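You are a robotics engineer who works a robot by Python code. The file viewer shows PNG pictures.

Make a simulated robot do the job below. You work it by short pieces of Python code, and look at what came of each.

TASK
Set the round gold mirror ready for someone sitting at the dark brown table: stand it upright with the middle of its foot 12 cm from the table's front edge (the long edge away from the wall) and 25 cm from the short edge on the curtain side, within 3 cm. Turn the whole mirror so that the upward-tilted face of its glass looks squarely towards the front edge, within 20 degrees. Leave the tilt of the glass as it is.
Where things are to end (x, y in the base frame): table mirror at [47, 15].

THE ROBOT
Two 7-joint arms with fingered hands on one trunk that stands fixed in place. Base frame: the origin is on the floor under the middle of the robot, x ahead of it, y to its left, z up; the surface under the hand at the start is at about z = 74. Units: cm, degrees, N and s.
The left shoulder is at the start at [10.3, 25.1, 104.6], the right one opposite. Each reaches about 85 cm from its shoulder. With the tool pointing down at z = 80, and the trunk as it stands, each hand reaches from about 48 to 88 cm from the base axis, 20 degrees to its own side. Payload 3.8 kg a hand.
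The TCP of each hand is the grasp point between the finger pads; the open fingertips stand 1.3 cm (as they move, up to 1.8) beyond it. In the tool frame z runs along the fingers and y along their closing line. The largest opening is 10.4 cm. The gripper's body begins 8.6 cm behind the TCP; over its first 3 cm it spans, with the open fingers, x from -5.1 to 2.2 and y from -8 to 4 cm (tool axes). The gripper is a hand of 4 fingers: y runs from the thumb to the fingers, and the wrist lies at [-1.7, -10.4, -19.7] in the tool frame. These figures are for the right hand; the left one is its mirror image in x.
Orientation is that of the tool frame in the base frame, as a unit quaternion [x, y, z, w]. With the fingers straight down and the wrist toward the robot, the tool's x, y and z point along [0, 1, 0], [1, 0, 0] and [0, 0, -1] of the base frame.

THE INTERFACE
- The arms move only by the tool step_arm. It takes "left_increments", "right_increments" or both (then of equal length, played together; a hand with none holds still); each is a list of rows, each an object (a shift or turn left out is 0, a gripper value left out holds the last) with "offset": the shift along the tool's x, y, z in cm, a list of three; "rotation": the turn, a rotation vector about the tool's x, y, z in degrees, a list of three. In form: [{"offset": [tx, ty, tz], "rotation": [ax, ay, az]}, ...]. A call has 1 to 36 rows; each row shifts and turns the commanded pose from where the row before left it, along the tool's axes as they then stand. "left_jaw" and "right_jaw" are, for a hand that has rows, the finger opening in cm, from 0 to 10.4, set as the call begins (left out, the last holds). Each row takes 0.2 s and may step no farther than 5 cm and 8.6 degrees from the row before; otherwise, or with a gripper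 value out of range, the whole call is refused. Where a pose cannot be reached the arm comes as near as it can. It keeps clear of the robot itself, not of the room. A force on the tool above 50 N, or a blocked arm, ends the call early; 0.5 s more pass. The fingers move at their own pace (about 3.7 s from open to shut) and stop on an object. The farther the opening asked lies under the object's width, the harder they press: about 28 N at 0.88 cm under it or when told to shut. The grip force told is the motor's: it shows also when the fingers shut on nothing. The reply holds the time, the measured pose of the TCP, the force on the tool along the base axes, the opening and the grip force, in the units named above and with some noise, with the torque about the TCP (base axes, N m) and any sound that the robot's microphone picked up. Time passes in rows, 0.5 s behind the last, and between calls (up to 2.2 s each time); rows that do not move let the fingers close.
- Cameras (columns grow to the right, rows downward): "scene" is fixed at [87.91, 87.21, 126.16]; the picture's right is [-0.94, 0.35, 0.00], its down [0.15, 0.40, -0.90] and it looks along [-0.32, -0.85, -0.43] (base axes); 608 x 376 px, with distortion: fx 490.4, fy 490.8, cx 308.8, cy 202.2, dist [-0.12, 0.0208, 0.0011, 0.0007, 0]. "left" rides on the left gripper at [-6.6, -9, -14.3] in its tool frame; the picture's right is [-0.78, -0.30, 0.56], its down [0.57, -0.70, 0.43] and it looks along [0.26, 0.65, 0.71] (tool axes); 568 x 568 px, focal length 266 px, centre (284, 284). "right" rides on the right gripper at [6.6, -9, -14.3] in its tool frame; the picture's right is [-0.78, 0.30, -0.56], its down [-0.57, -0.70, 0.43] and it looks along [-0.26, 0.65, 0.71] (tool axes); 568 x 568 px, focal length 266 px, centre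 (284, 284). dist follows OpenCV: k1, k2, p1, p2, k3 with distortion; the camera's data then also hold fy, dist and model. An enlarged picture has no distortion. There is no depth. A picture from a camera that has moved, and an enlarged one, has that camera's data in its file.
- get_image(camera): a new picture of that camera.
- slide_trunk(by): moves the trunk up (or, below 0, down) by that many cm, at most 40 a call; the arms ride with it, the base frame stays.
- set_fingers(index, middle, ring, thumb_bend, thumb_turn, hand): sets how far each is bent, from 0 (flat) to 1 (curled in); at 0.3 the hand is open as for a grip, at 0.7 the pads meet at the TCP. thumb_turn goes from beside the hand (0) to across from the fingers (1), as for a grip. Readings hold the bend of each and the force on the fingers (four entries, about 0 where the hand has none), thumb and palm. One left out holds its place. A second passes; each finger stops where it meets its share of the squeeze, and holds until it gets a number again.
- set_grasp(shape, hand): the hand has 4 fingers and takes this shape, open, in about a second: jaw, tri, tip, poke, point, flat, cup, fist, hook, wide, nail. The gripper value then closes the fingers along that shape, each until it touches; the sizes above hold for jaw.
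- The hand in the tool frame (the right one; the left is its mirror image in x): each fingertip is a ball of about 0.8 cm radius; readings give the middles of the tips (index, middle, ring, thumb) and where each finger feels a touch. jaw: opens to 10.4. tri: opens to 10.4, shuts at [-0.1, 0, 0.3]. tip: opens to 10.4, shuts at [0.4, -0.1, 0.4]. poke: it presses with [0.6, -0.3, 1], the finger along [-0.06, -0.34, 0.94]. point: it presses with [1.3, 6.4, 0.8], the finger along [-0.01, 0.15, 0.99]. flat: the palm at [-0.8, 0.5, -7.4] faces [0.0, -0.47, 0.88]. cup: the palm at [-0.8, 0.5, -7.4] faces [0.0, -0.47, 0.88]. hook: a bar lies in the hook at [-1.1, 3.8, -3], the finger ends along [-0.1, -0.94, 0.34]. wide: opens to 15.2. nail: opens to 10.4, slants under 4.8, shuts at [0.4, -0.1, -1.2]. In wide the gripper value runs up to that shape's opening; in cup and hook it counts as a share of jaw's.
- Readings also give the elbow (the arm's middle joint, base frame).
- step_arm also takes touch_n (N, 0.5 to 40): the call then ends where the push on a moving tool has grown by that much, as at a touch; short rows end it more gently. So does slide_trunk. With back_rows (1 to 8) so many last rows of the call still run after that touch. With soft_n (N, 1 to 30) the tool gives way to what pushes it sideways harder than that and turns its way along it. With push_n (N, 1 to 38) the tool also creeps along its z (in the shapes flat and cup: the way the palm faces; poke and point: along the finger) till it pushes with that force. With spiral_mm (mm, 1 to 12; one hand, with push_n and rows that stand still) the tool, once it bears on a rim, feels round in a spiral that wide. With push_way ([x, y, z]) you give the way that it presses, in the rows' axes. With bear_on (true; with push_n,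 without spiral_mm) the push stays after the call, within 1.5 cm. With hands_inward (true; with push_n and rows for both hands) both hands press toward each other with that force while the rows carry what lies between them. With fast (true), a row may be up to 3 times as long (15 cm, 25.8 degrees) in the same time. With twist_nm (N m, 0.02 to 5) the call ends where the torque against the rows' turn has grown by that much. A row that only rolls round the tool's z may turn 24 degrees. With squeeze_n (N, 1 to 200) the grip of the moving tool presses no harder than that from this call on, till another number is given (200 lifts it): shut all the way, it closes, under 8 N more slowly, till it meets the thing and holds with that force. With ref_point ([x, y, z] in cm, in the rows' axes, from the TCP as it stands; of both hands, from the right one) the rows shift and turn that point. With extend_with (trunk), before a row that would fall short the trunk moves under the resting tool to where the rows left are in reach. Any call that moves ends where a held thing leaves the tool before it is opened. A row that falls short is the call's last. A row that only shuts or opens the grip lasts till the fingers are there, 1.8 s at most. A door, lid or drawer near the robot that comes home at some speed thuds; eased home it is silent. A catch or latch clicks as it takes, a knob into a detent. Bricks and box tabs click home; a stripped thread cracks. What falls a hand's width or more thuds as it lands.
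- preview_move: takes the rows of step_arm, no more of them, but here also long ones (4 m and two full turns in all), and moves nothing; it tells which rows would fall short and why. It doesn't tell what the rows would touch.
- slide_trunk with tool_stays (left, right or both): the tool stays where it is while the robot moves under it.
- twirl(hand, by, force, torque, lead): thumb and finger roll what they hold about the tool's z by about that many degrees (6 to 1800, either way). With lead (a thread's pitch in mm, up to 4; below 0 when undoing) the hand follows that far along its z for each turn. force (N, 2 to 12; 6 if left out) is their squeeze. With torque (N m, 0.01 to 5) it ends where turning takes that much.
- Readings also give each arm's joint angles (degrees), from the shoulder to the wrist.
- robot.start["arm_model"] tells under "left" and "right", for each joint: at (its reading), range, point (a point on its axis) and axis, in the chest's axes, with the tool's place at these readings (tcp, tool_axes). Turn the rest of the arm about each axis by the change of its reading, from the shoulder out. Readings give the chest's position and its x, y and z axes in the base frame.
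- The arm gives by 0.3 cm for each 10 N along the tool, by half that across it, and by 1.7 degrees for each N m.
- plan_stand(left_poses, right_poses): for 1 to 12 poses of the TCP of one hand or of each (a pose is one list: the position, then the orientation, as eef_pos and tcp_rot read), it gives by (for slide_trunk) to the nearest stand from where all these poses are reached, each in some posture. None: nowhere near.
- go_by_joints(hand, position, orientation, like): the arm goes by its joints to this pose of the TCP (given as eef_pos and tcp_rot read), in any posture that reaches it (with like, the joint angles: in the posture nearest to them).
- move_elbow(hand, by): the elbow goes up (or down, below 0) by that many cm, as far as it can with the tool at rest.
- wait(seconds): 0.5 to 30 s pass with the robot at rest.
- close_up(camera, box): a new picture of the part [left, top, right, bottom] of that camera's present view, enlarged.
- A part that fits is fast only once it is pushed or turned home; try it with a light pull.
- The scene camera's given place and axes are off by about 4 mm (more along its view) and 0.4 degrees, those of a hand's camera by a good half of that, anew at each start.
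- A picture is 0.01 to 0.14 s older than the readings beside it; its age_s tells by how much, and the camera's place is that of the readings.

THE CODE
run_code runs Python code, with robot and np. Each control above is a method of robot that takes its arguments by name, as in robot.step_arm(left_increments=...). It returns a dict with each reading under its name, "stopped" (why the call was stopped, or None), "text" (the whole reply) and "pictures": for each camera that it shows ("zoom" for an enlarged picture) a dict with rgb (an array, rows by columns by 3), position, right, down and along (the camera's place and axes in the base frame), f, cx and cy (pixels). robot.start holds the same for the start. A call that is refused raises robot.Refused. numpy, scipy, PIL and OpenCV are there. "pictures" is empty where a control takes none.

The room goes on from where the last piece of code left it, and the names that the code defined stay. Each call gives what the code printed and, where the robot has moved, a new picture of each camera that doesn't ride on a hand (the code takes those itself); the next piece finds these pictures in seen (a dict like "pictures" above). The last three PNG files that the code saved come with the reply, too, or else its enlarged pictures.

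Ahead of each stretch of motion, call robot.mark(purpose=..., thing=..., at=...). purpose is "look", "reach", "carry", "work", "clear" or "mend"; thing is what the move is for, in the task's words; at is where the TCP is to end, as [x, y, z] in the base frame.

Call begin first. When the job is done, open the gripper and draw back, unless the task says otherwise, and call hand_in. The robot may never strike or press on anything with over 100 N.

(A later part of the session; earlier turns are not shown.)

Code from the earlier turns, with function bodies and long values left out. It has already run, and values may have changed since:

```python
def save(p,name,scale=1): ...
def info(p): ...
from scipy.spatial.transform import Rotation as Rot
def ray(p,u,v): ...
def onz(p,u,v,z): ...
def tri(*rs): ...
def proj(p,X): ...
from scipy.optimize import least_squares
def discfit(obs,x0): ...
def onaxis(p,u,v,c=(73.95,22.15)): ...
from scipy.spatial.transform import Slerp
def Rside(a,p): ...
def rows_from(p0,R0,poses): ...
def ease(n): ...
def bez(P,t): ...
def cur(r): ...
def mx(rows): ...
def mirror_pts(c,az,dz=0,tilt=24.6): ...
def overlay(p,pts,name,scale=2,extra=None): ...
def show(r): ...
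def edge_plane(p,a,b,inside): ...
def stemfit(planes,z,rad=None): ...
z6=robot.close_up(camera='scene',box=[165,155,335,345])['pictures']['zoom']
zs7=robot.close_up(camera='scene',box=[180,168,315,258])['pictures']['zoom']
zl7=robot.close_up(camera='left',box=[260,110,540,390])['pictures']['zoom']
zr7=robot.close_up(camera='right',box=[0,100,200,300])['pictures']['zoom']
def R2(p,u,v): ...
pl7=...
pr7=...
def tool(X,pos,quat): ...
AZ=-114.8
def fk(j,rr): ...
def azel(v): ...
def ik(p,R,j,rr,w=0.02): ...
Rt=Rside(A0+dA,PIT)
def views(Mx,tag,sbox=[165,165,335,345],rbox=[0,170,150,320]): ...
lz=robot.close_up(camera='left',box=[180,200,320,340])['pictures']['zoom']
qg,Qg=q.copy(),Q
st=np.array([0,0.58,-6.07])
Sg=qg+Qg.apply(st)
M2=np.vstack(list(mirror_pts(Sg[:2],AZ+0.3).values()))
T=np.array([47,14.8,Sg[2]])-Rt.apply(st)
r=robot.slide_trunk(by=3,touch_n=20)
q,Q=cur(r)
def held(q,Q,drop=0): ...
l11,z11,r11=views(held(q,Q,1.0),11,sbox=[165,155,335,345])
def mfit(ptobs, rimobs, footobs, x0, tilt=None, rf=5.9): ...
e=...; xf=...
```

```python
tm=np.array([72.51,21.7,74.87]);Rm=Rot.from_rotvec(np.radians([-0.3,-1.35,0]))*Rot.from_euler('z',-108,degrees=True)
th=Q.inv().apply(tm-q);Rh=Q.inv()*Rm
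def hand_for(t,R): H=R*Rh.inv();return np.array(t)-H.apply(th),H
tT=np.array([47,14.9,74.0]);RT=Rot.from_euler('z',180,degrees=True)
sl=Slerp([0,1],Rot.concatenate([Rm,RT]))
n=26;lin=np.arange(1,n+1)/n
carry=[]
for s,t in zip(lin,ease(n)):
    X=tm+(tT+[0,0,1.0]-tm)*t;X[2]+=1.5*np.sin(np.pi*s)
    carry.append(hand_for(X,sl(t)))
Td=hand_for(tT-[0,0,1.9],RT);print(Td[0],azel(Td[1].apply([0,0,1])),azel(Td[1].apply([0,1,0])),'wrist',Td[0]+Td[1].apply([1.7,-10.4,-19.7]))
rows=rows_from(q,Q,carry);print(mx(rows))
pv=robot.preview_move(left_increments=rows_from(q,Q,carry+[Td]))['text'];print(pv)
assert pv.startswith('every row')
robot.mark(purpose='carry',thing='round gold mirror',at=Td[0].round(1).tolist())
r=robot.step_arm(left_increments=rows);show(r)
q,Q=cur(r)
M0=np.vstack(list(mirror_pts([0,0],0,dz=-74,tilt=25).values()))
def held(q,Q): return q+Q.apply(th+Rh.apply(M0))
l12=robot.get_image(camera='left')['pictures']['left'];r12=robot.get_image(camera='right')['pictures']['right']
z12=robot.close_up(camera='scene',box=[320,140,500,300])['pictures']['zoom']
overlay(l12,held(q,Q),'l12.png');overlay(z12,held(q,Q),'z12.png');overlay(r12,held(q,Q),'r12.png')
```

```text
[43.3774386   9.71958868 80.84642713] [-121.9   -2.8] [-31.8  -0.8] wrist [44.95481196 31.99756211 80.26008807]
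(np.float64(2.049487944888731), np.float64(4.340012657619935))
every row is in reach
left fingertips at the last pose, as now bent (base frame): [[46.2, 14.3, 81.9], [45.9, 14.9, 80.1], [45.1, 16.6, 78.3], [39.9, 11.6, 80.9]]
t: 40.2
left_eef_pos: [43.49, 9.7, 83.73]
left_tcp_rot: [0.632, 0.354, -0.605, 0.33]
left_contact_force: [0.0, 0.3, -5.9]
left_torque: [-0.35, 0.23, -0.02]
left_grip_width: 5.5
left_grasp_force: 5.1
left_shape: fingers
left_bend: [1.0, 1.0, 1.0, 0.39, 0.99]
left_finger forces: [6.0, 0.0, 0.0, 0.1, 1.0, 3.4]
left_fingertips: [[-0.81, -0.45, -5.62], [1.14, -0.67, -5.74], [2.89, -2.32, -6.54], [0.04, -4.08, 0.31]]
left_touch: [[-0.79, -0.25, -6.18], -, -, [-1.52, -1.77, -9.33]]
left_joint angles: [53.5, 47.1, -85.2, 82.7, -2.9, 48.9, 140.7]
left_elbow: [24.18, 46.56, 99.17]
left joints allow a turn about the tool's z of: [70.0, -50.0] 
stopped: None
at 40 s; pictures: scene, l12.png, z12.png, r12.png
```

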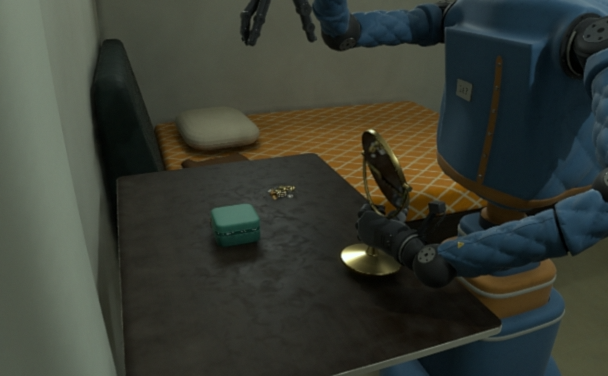

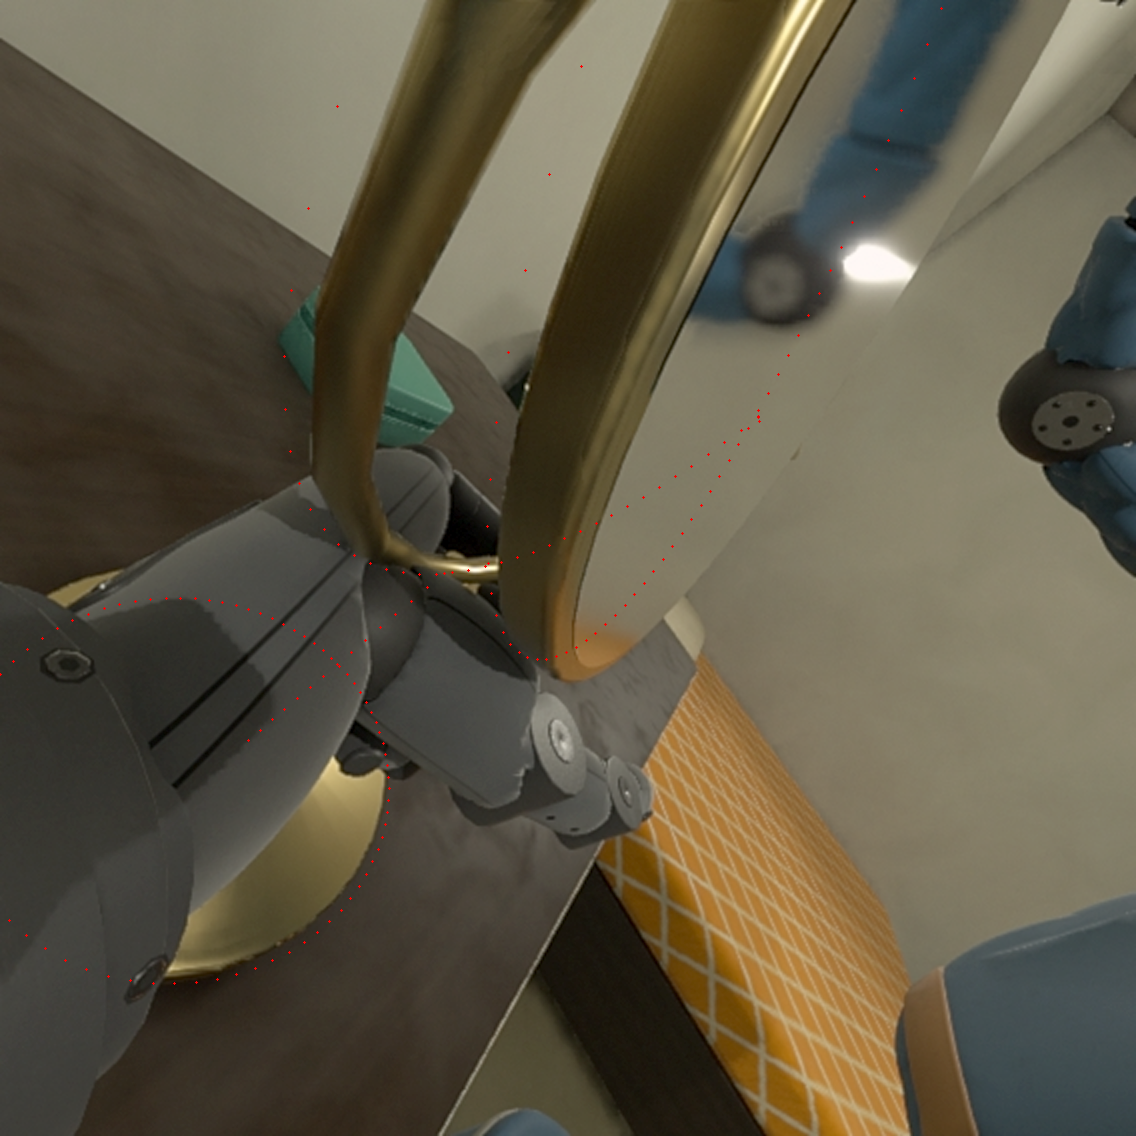

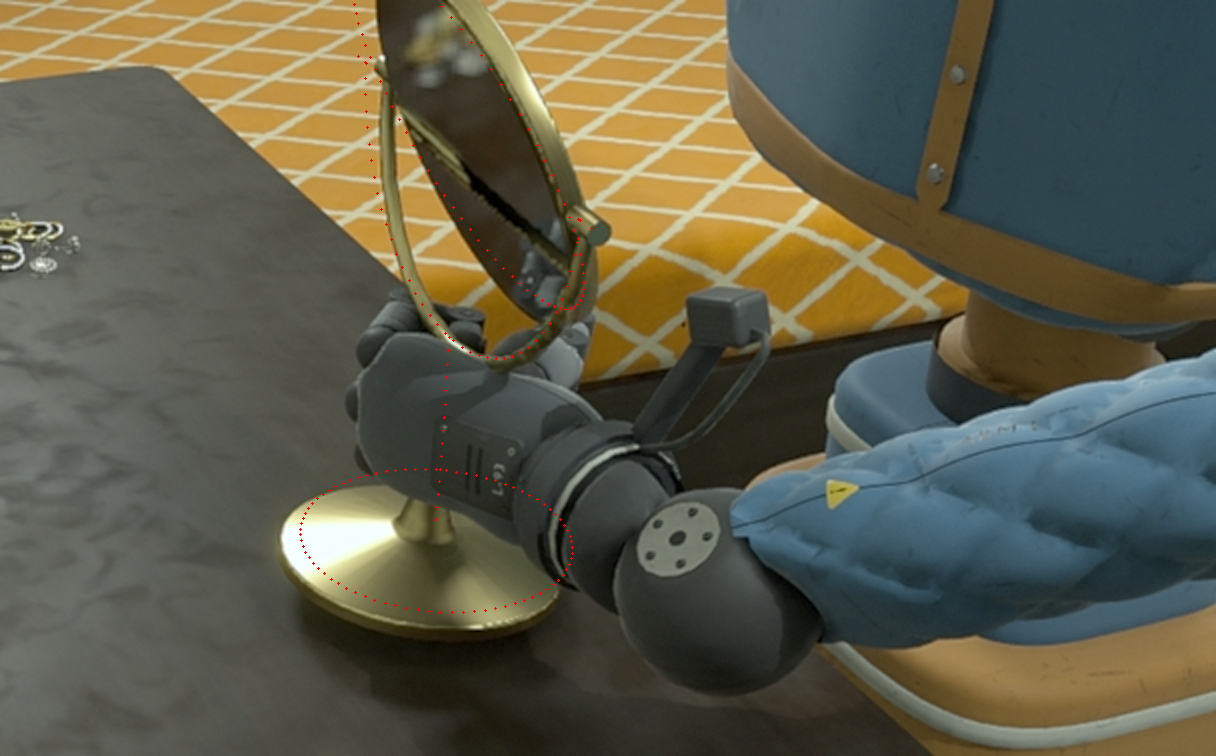

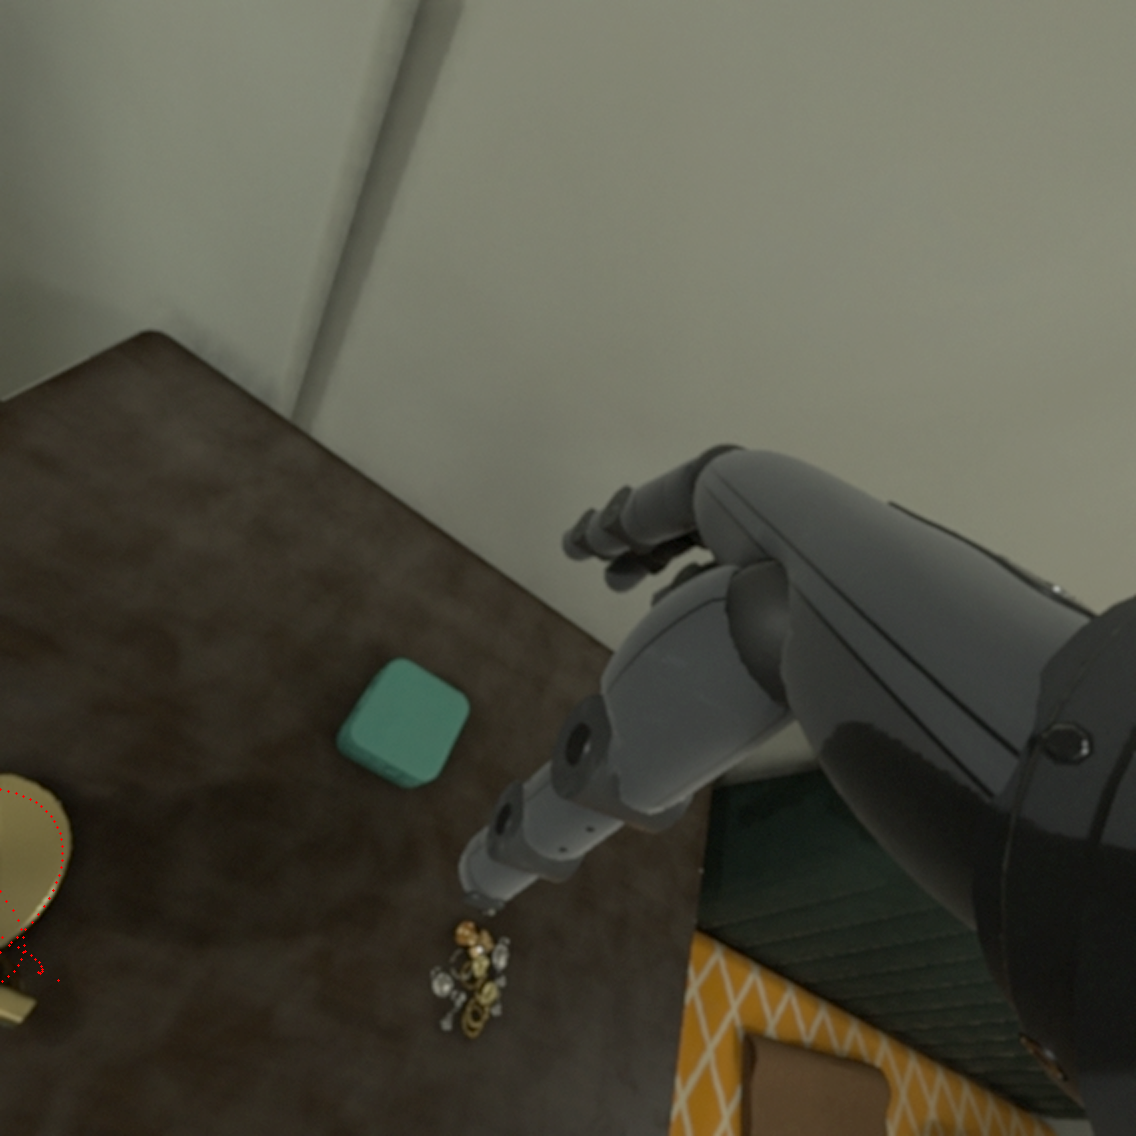

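```python
Rc=carry[-1][1]
dz=[0.1,0.28,0.5,0.72,0.95,1.2,1.5,1.85,2.2,2.5,2.72,2.8]
path=[(q+np.array([0.15*max(0,d-1)/1.8,0.25*max(0,d-1)/1.8,-d]),Rc) for d in dz]
robot.mark(purpose='carry',thing='round gold mirror',at=path[-1][0].round(1).tolist())
r=robot.step_arm(left_increments=rows_from(q,Rc,path));show(r)
q,Q=cur(r)
MT=np.vstack(list(mirror_pts([47,15],180,tilt=25).values()))
l13=robot.get_image(camera='left')['pictures']['left']
z13=robot.close_up(camera='scene',box=[320,120,480,290])['pictures']['zoom']
r13=robot.close_up(camera='right',box=[0,370,160,530])['pictures']['zoom']
overlay(l13,MT,'l13.png');overlay(z13,MT,'z13.png');overlay(r13,MT,'r13.png')
```

```text
t: 42.3
left_eef_pos: [43.69, 9.79, 81.54]
left_tcp_rot: [0.632, 0.355, -0.605, 0.33]
left_contact_force: [-1.1, -1.7, 0.3]
left_torque: [-0.01, -0.03, 0.1]
left_grip_width: 5.51
left_grasp_force: 1.5
left_shape: fingers
left_bend: [1.0, 1.0, 1.0, 0.37, 0.99]
left_finger forces: [1.7, 0.9, 0.0, 0.0, 0.0, 0.0]
left_fingertips: [[-0.81, -0.45, -5.62], [1.03, -0.81, -5.57], [2.89, -2.32, -6.54], [0.04, -4.08, 0.31]]
left_touch: [[-0.79, -0.09, -6.07], [1.15, -0.39, -6.11], -, -]
left_joint angles: [51.9, 44.4, -85.0, 77.2, -2.8, 51.9, 138.7]
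left_elbow: [23.89, 45.69, 98.59]
left joints allow a turn about the tool's z of: [60.0, -50.0]
stopped in row 10 (left hand): the held thing left the tool; the commanded pose is now the measured one 
stopped: stopped in row 10 (left hand): the held thing left the tool; the commanded pose is now the measured one
at 42 s; pictures: scene, l13.png, z13.png, r13.png
```

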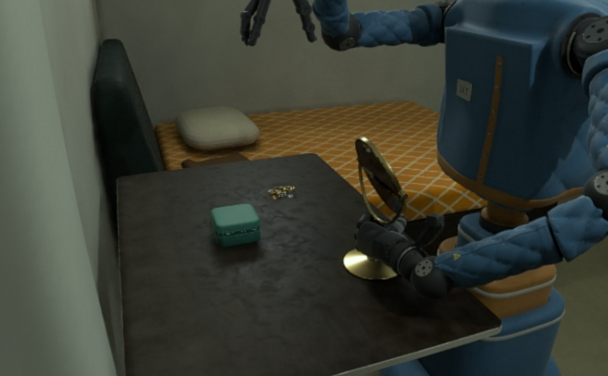

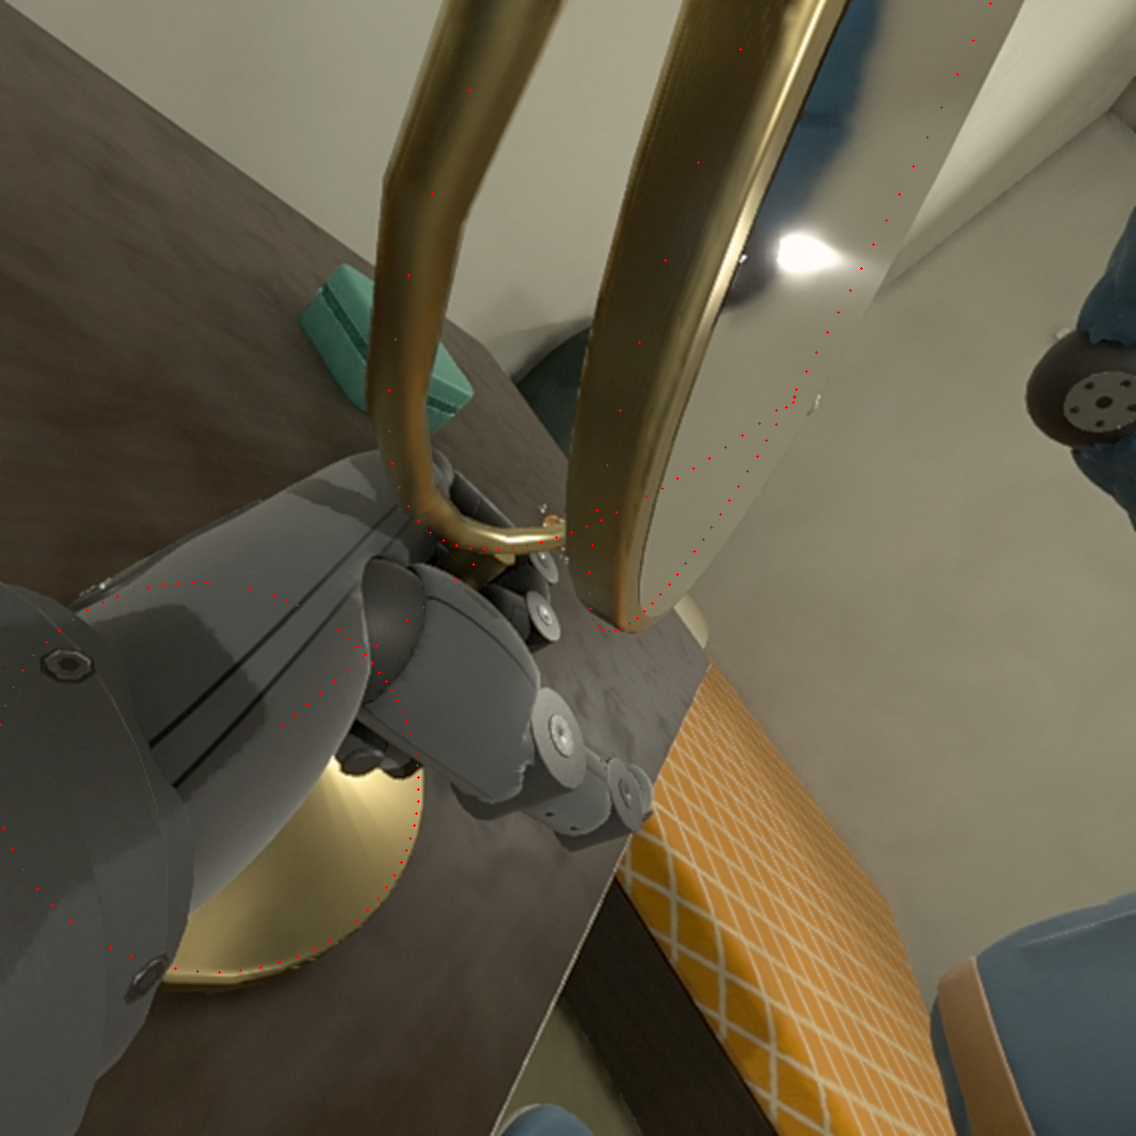

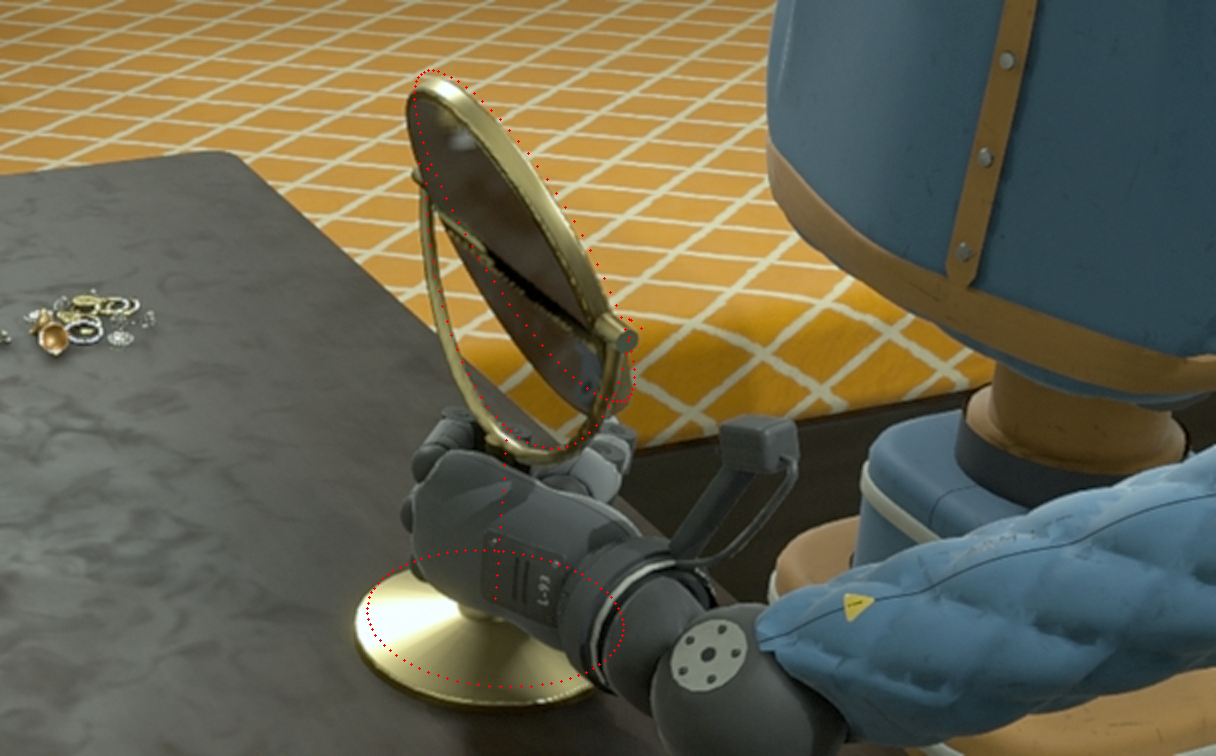

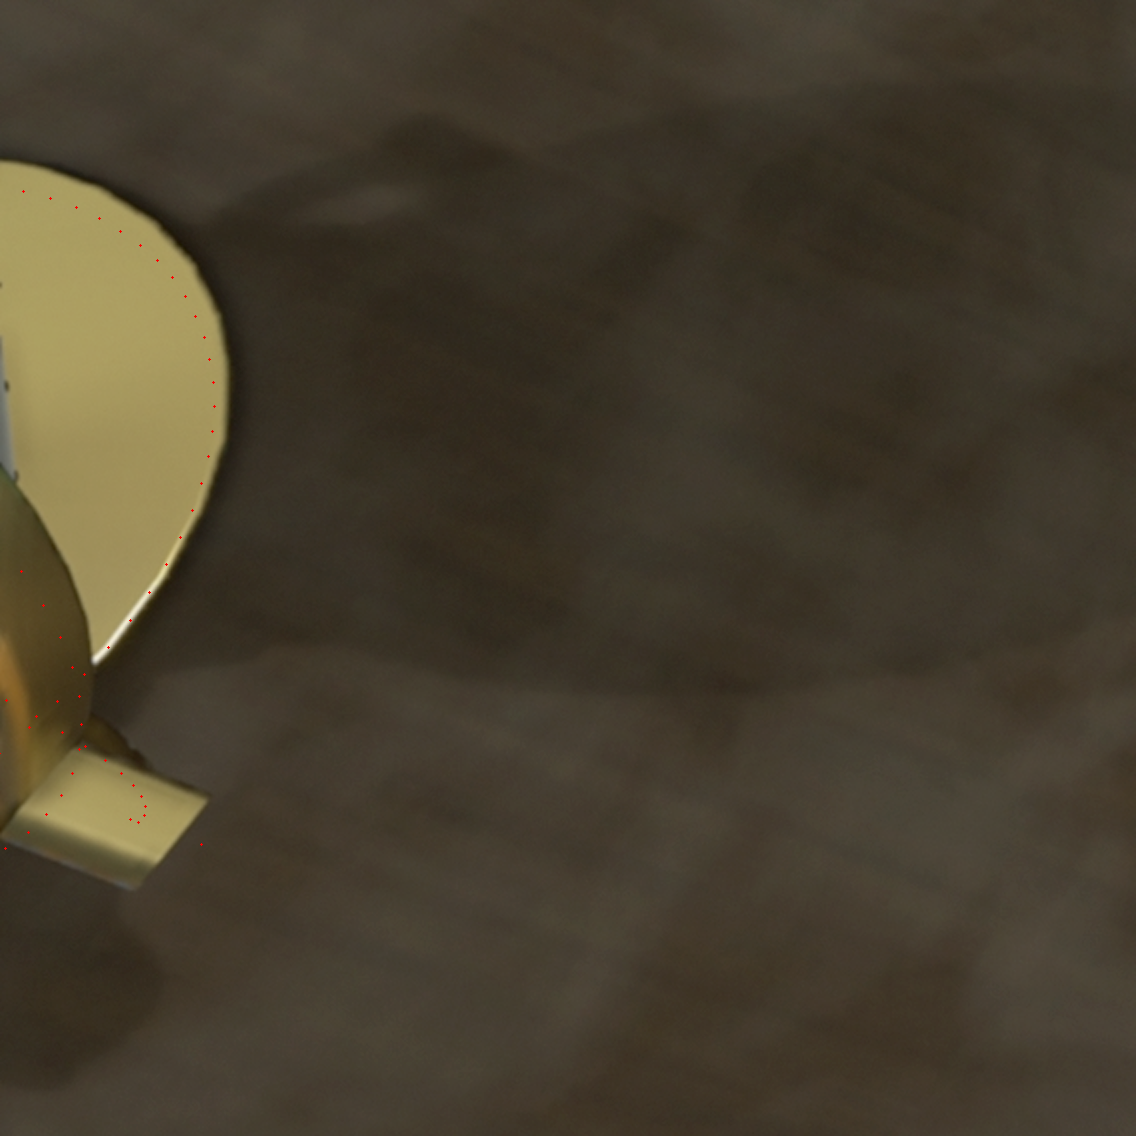

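```python
Sf=np.array([47.2,15.15,q[2]])
zt=Q.apply([0,0,1]);zh_=np.array([zt[0],zt[1],0]);zh_/=np.linalg.norm(zh_)
End=q-zh_*21+np.array([-3,2,6])
robot.mark(purpose='clear',thing='round gold mirror',at=End.round(1).tolist())
path=[(q+np.array([0,0,-0.6])*t,Q) for t in ease(4)];path+=[path[-1]]*4
r=robot.step_arm(left_increments=rows_from(q,Q,path),left_jaw=8);show(r)
q,Q=cur(r);print(Q.inv().apply(Sf-q),End)
l14=robot.get_image(camera='left')['pictures']['left']
z14=robot.close_up(camera='scene',box=[320,120,480,290])['pictures']['zoom']
overlay(l14,MT,'l14.png');overlay(z14,MT,'z14.png')
```

```text
t: 45.2
left_eef_pos: [43.71, 9.81, 81.04]
left_tcp_rot: [0.631, 0.355, -0.605, 0.33]
left_contact_force: [-0.6, 0.4, 0.5]
left_mean force: [-0.04, 0.38, 0.25]
left_torque: [0.01, 0.03, 0.02]
left_grip_width: 8.06
left_grasp_force: 0.1
left_shape: jaw
left_bend: [0.4, 0.4, 0.39, 0.39, 0.99]
left_finger forces: [0.0, 0.0, 0.0, 0.0, 0.1, 0.0]
left_fingertips: [[-1.11, 4.67, 0.39], [1.03, 4.72, 0.34], [3.38, 4.77, 0.02], [0.06, -4.92, 0.25]]
left_joint angles: [51.5, 43.8, -85.0, 75.9, -2.8, 52.6, 138.2]
left_elbow: [24.43, 45.44, 98.2]
left joints allow a turn about the tool's z of: [50.0, -50.0] 
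stopped: None
[-0.18657107  0.12442377 -6.39495191] [51.83888382 29.58613412 87.54      ]
at 45 s; pictures: scene, l14.png, z14.png
```

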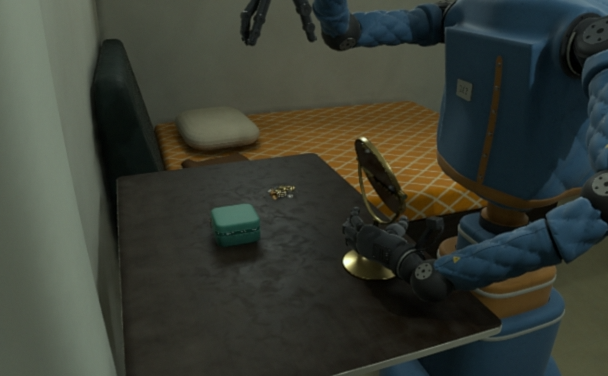

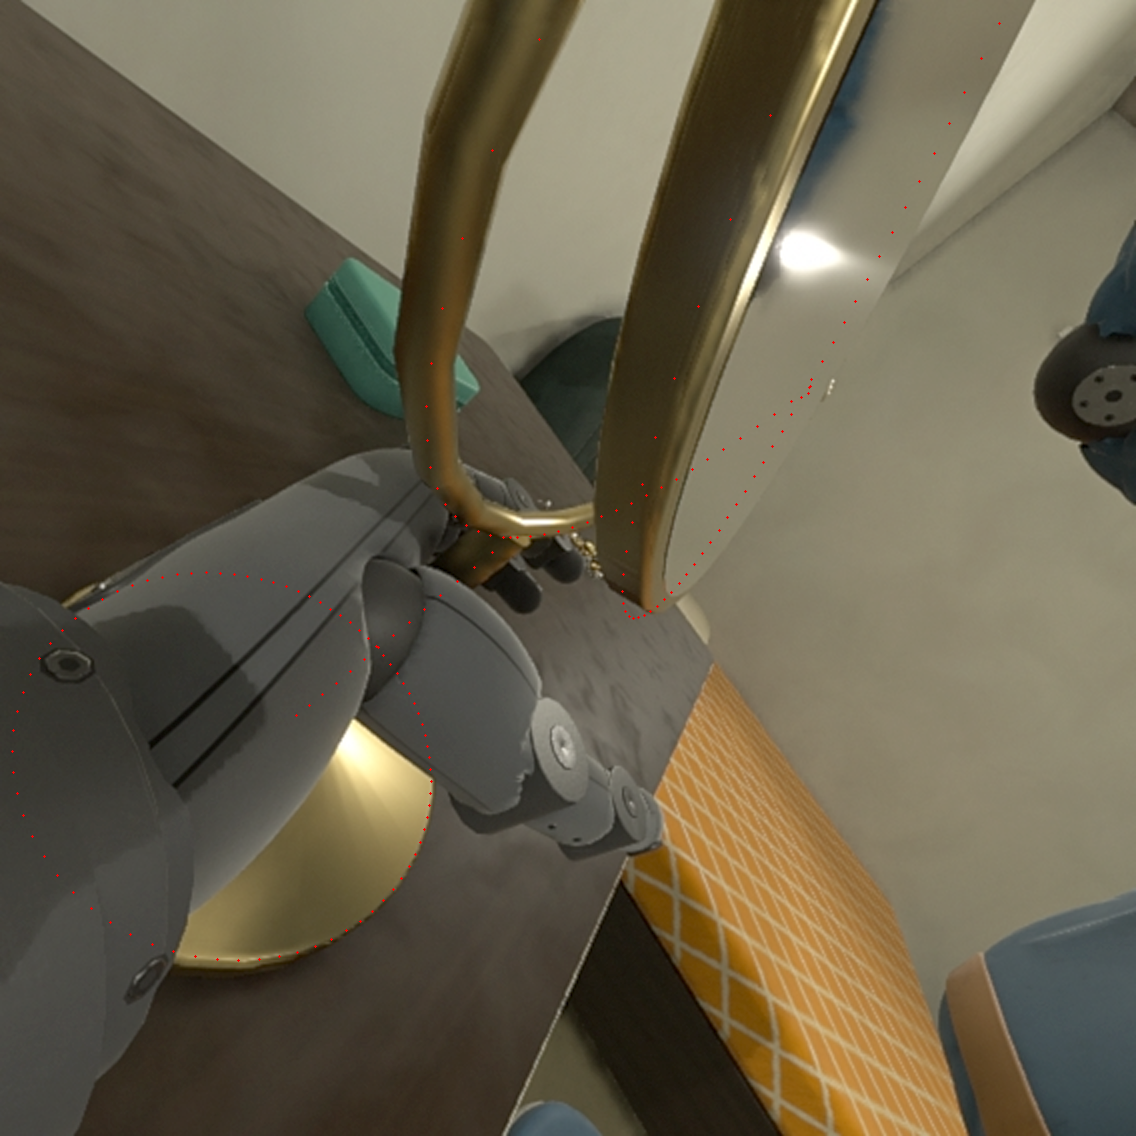

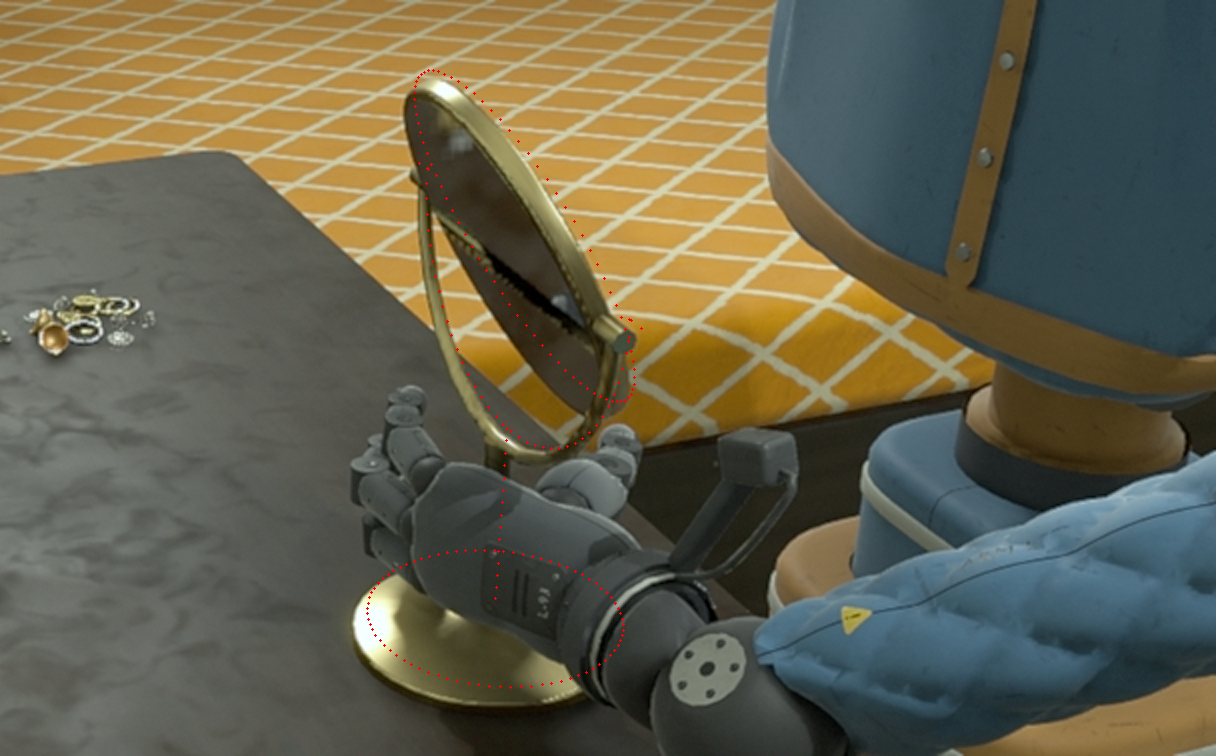

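```python
End=np.array([51.8,33,88.0])
MF=np.vstack(list(mirror_pts([47.25,15.15],179,tilt=25).values()))
path=[(bez([q,q-zh_*8,q-zh_*15,End-[0,4,5],End],t),Q) for t in ease(16)]
hp2=np.array([[-1.1,4.7,.4],[1,4.7,.4],[3.4,4.8,0],[0,-4.9,.25],[0,-5,-1.5],[0,-4.3,-4.8],[0,-3.8,-7],[-1,4.5,-3.4],[-1.1,2.9,-7.7],[-6.6,-9,-14.3]])
for p_,R_ in path:
    H=p_+R_.apply(hp2);d=np.linalg.norm(H[:,None]-MF[None],axis=2).min(1);print(p_.round(1),d.round(1))
    assert d[:-1].min()>2.2 and d[-1]>4
rows=rows_from(q,Q,path)
pv=robot.preview_move(left_increments=rows)['text'];print(pv,mx(rows))
assert pv.startswith('every row')
robot.mark(purpose='clear',thing='round gold mirror',at=End.round(1).tolist())
r=robot.step_arm(left_increments=rows,left_jaw=10.4);show(r)
q,Q=cur(r)
l15=robot.get_image(camera='left')['pictures']['left']
z15=robot.close_up(camera='scene',box=[300,125,450,285])['pictures']['zoom']
r15=robot.close_up(camera='right',box=[0,370,160,530])['pictures']['zoom']
overlay(l15,MT,'l15.png');overlay(z15,MT,'z15.png');overlay(r15,MT,'r15.png')
```

```text
[43.9 10.1 81. ] [4.6 5.9 3.6 6.5 5.7 4.5 4.1 3.6 3.2 5. ]
[44.4 10.8 81. ] [4.2 5.7 3.3 6.  5.3 4.5 4.  3.7 3.7 5.3]
[45.1 12.1 81. ] [3.8 5.5 3.1 5.5 5.  4.5 3.9 4.1 4.7 5.9]
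[46.1 13.7 81.1] [3.8 5.  3.2 5.  4.8 4.3 4.3 4.6 5.7 7.1]
[47.2 15.6 81.1] [4.3 4.4 3.4 4.9 5.  4.6 5.3 5.6 7.  8.6]
[48.3 17.8 81.3] [ 4.9  4.9  3.3  4.9  5.   5.6  6.7  7.   8.4 10.5]
[49.4 20.1 81.5] [ 6.1  6.   3.7  5.1  5.6  7.   8.5  8.1 10.  12.7]
[50.3 22.5 82. ] [ 7.   6.9  5.   5.9  6.7  8.7 10.3  9.3 11.5 15. ]
[50.9 24.8 82.6] [ 7.8  8.3  6.8  7.   8.1 10.3 12.  10.3 13.  17.2]
[51.4 27.  83.4] [ 8.5  9.3  8.8  8.2  9.4 11.8 13.6 11.3 14.3 19.3]
[51.6 28.8 84.4] [ 9.1  9.8 10.6  9.3 10.7 13.2 15.  12.1 15.4 21.1]
[51.7 30.4 85.4] [ 9.6 10.3 11.6 10.2 11.7 14.3 16.  12.8 16.3 22.6]
[51.8 31.6 86.4] [10.  10.6 11.9 11.  12.4 14.9 16.7 13.3 16.8 23.8]
[51.8 32.4 87.3] [10.3 10.8 12.1 11.4 12.8 15.3 17.1 13.6 17.1 24.7]
[51.8 32.8 87.8] [10.4 11.  12.2 11.6 13.  15.6 17.4 13.7 17.4 25.2]
[51.8 33.  88. ] [10.5 11.  12.2 11.7 13.1 15.7 17.5 13.8 17.5 25.4]
every row is in reach
left fingertips at the last pose, as now bent (base frame): [[55.5, 30.1, 88.9], [55.5, 30.2, 86.7], [55.9, 30.6, 84.4], [47.4, 35.3, 87.9]] (np.float64(2.569787178995439), np.float64(0.0))
t: 49.6
left_eef_pos: [51.91, 32.99, 87.86]
left_tcp_rot: [0.631, 0.355, -0.605, 0.33]
left_contact_force: [-0.3, -0.7, 0.4]
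left_torque: [-0.01, -0.03, 0.03]
left_grip_width: 10.13
left_grasp_force: 0.1
left_shape: jaw
left_bend: [0.31, 0.3, 0.3, 0.29, 0.98]
left_finger forces: [0.0, 0.0, 0.1, 0.0, 0.1, 0.0]
left_fingertips: [[-1.24, 5.87, 0.38], [1.08, 5.95, 0.37], [3.52, 5.89, 0.05], [0.02, -5.98, 0.05]]
left_joint angles: [64.6, 35.8, -82.4, 14.4, -6.4, 105.9, 148.5]
left_elbow: [29.95, 42.01, 101.24]
left joints allow a turn about the tool's z of: [0.0, -30.0] 
stopped: None
at 50 s; pictures: scene, l15.png, z15.png, r15.png
```

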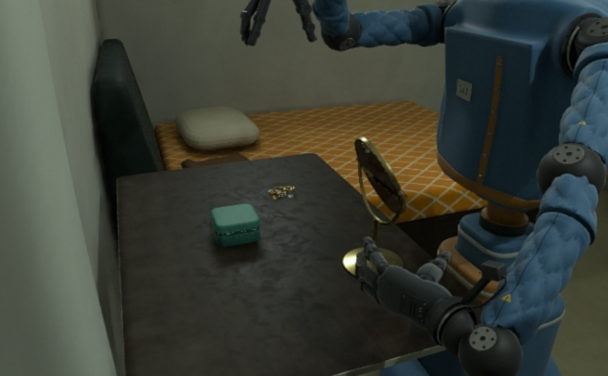

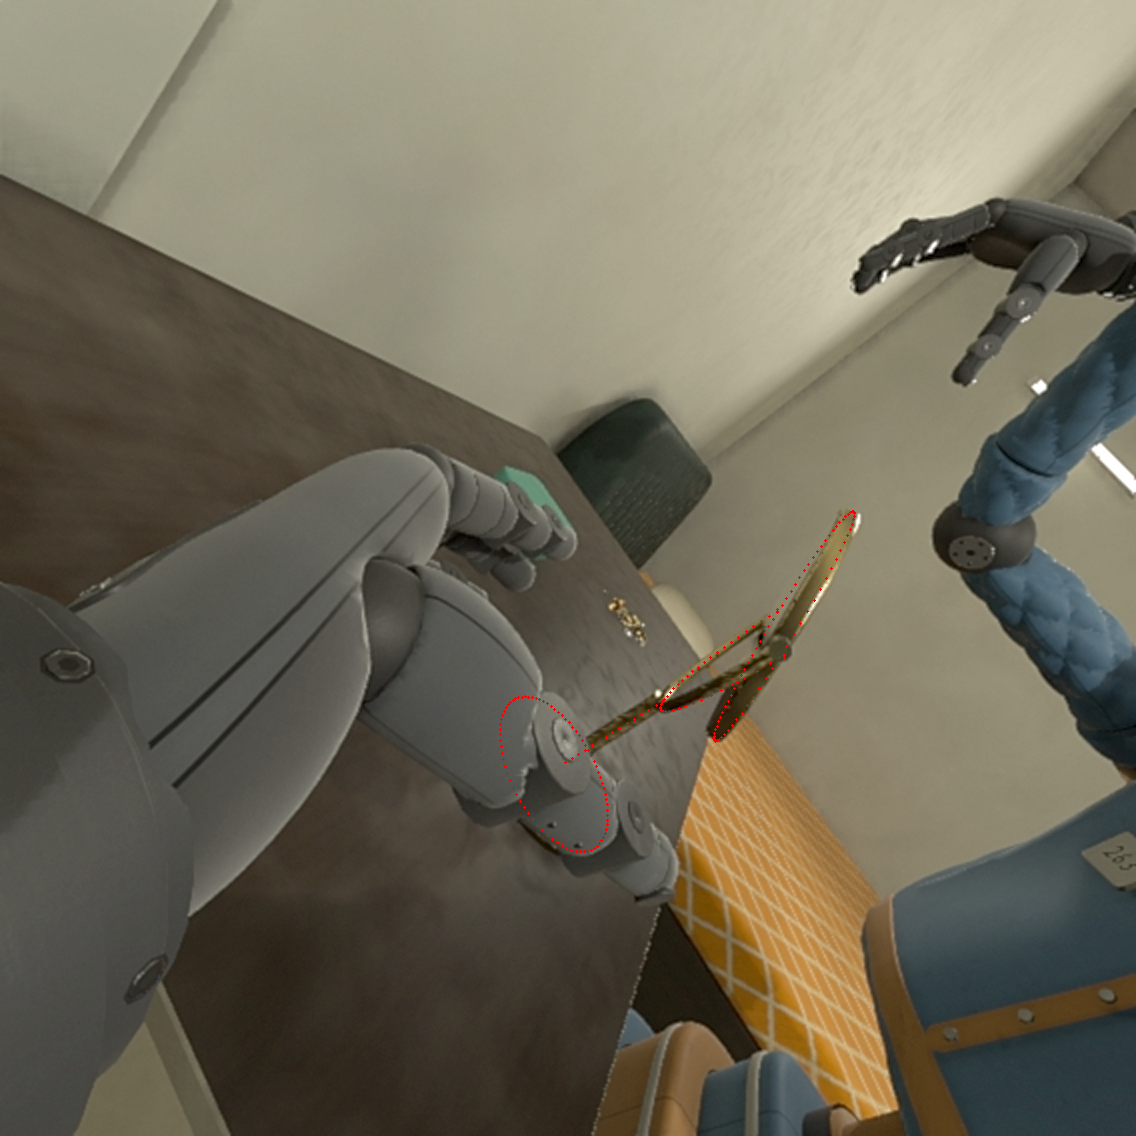

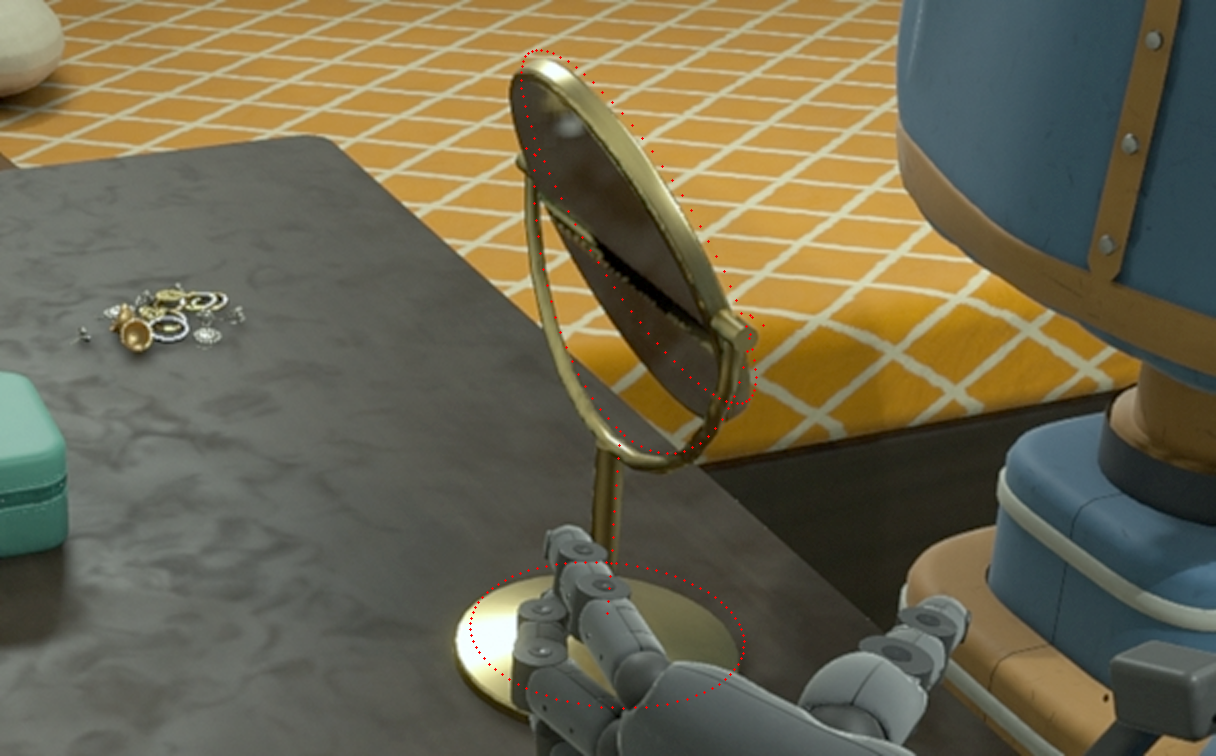

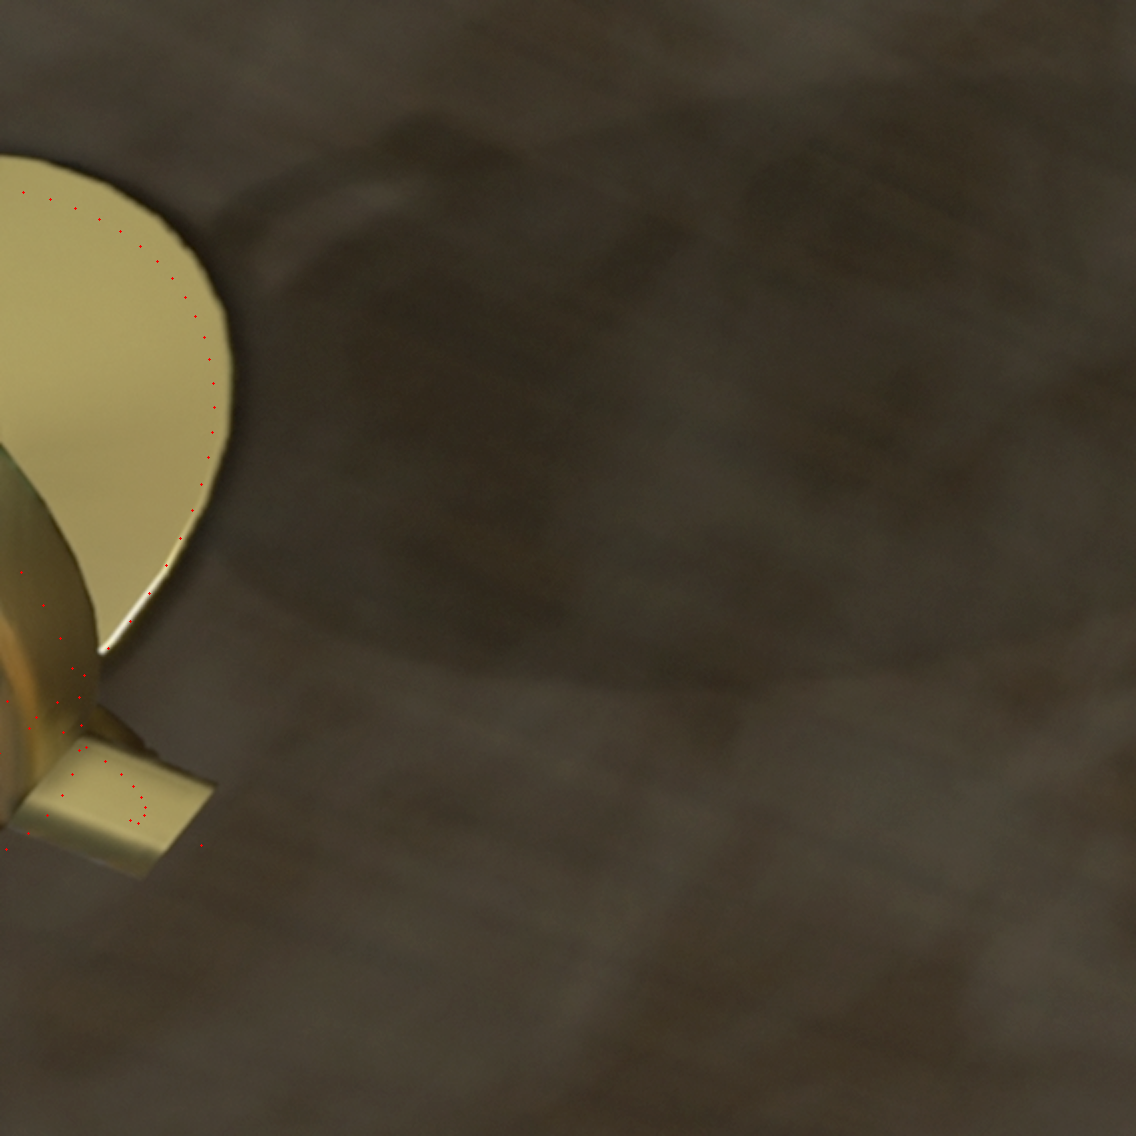

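```python
Pn=tri(R2(z15,747,338),R2(l15,781,651));Pf=tri(R2(z15,524,161),R2(r15,180,832))
Pn2=onz(z15,747/2,338/2,92.75);Pf2=onz(r15,90,416,92.75)
for a,b in((Pn[0],Pf[0]),(Pn2,Pf2)):
    d=a-b;print('centre',((a+b)/2).round(1),'facing',round(np.degrees(np.arctan2(d[1],d[0]))+90,1))
def ony(p,uv,y): o,d=R2(p,*uv);return o+d*(y-o[1])/d[1]
top,bot=ony(l15,(853,512),15.2),ony(l15,(713,739),15.2);d=top-bot;print(top.round(1),bot.round(1),'tilt',np.degrees(np.arctan2(d[0],d[2])).round(1))
pp=proj(l15,mirror_pts([47,15],180,tilt=25)['rim'])*2;k=pp@[0.52,-0.85];d=ony(l15,pp[k.argmax()],15)-ony(l15,pp[k.argmin()],15);print('same measure on a 25 deg model',np.degrees(np.arctan2(d[0],d[2])).round(1))
```

```text
centre [47.3 15.2 92.5] facing 178.6
centre [47.6 15.5 92.8] facing 177.0
[50.3 15.2 99.9] [43.4 15.2 85.3] tilt 25.1
same measure on a 25 deg model 25.6
at 50 s; pictures: none, as the robot has not moved
```

Request:
hand_in()

```text
Handed in.
```

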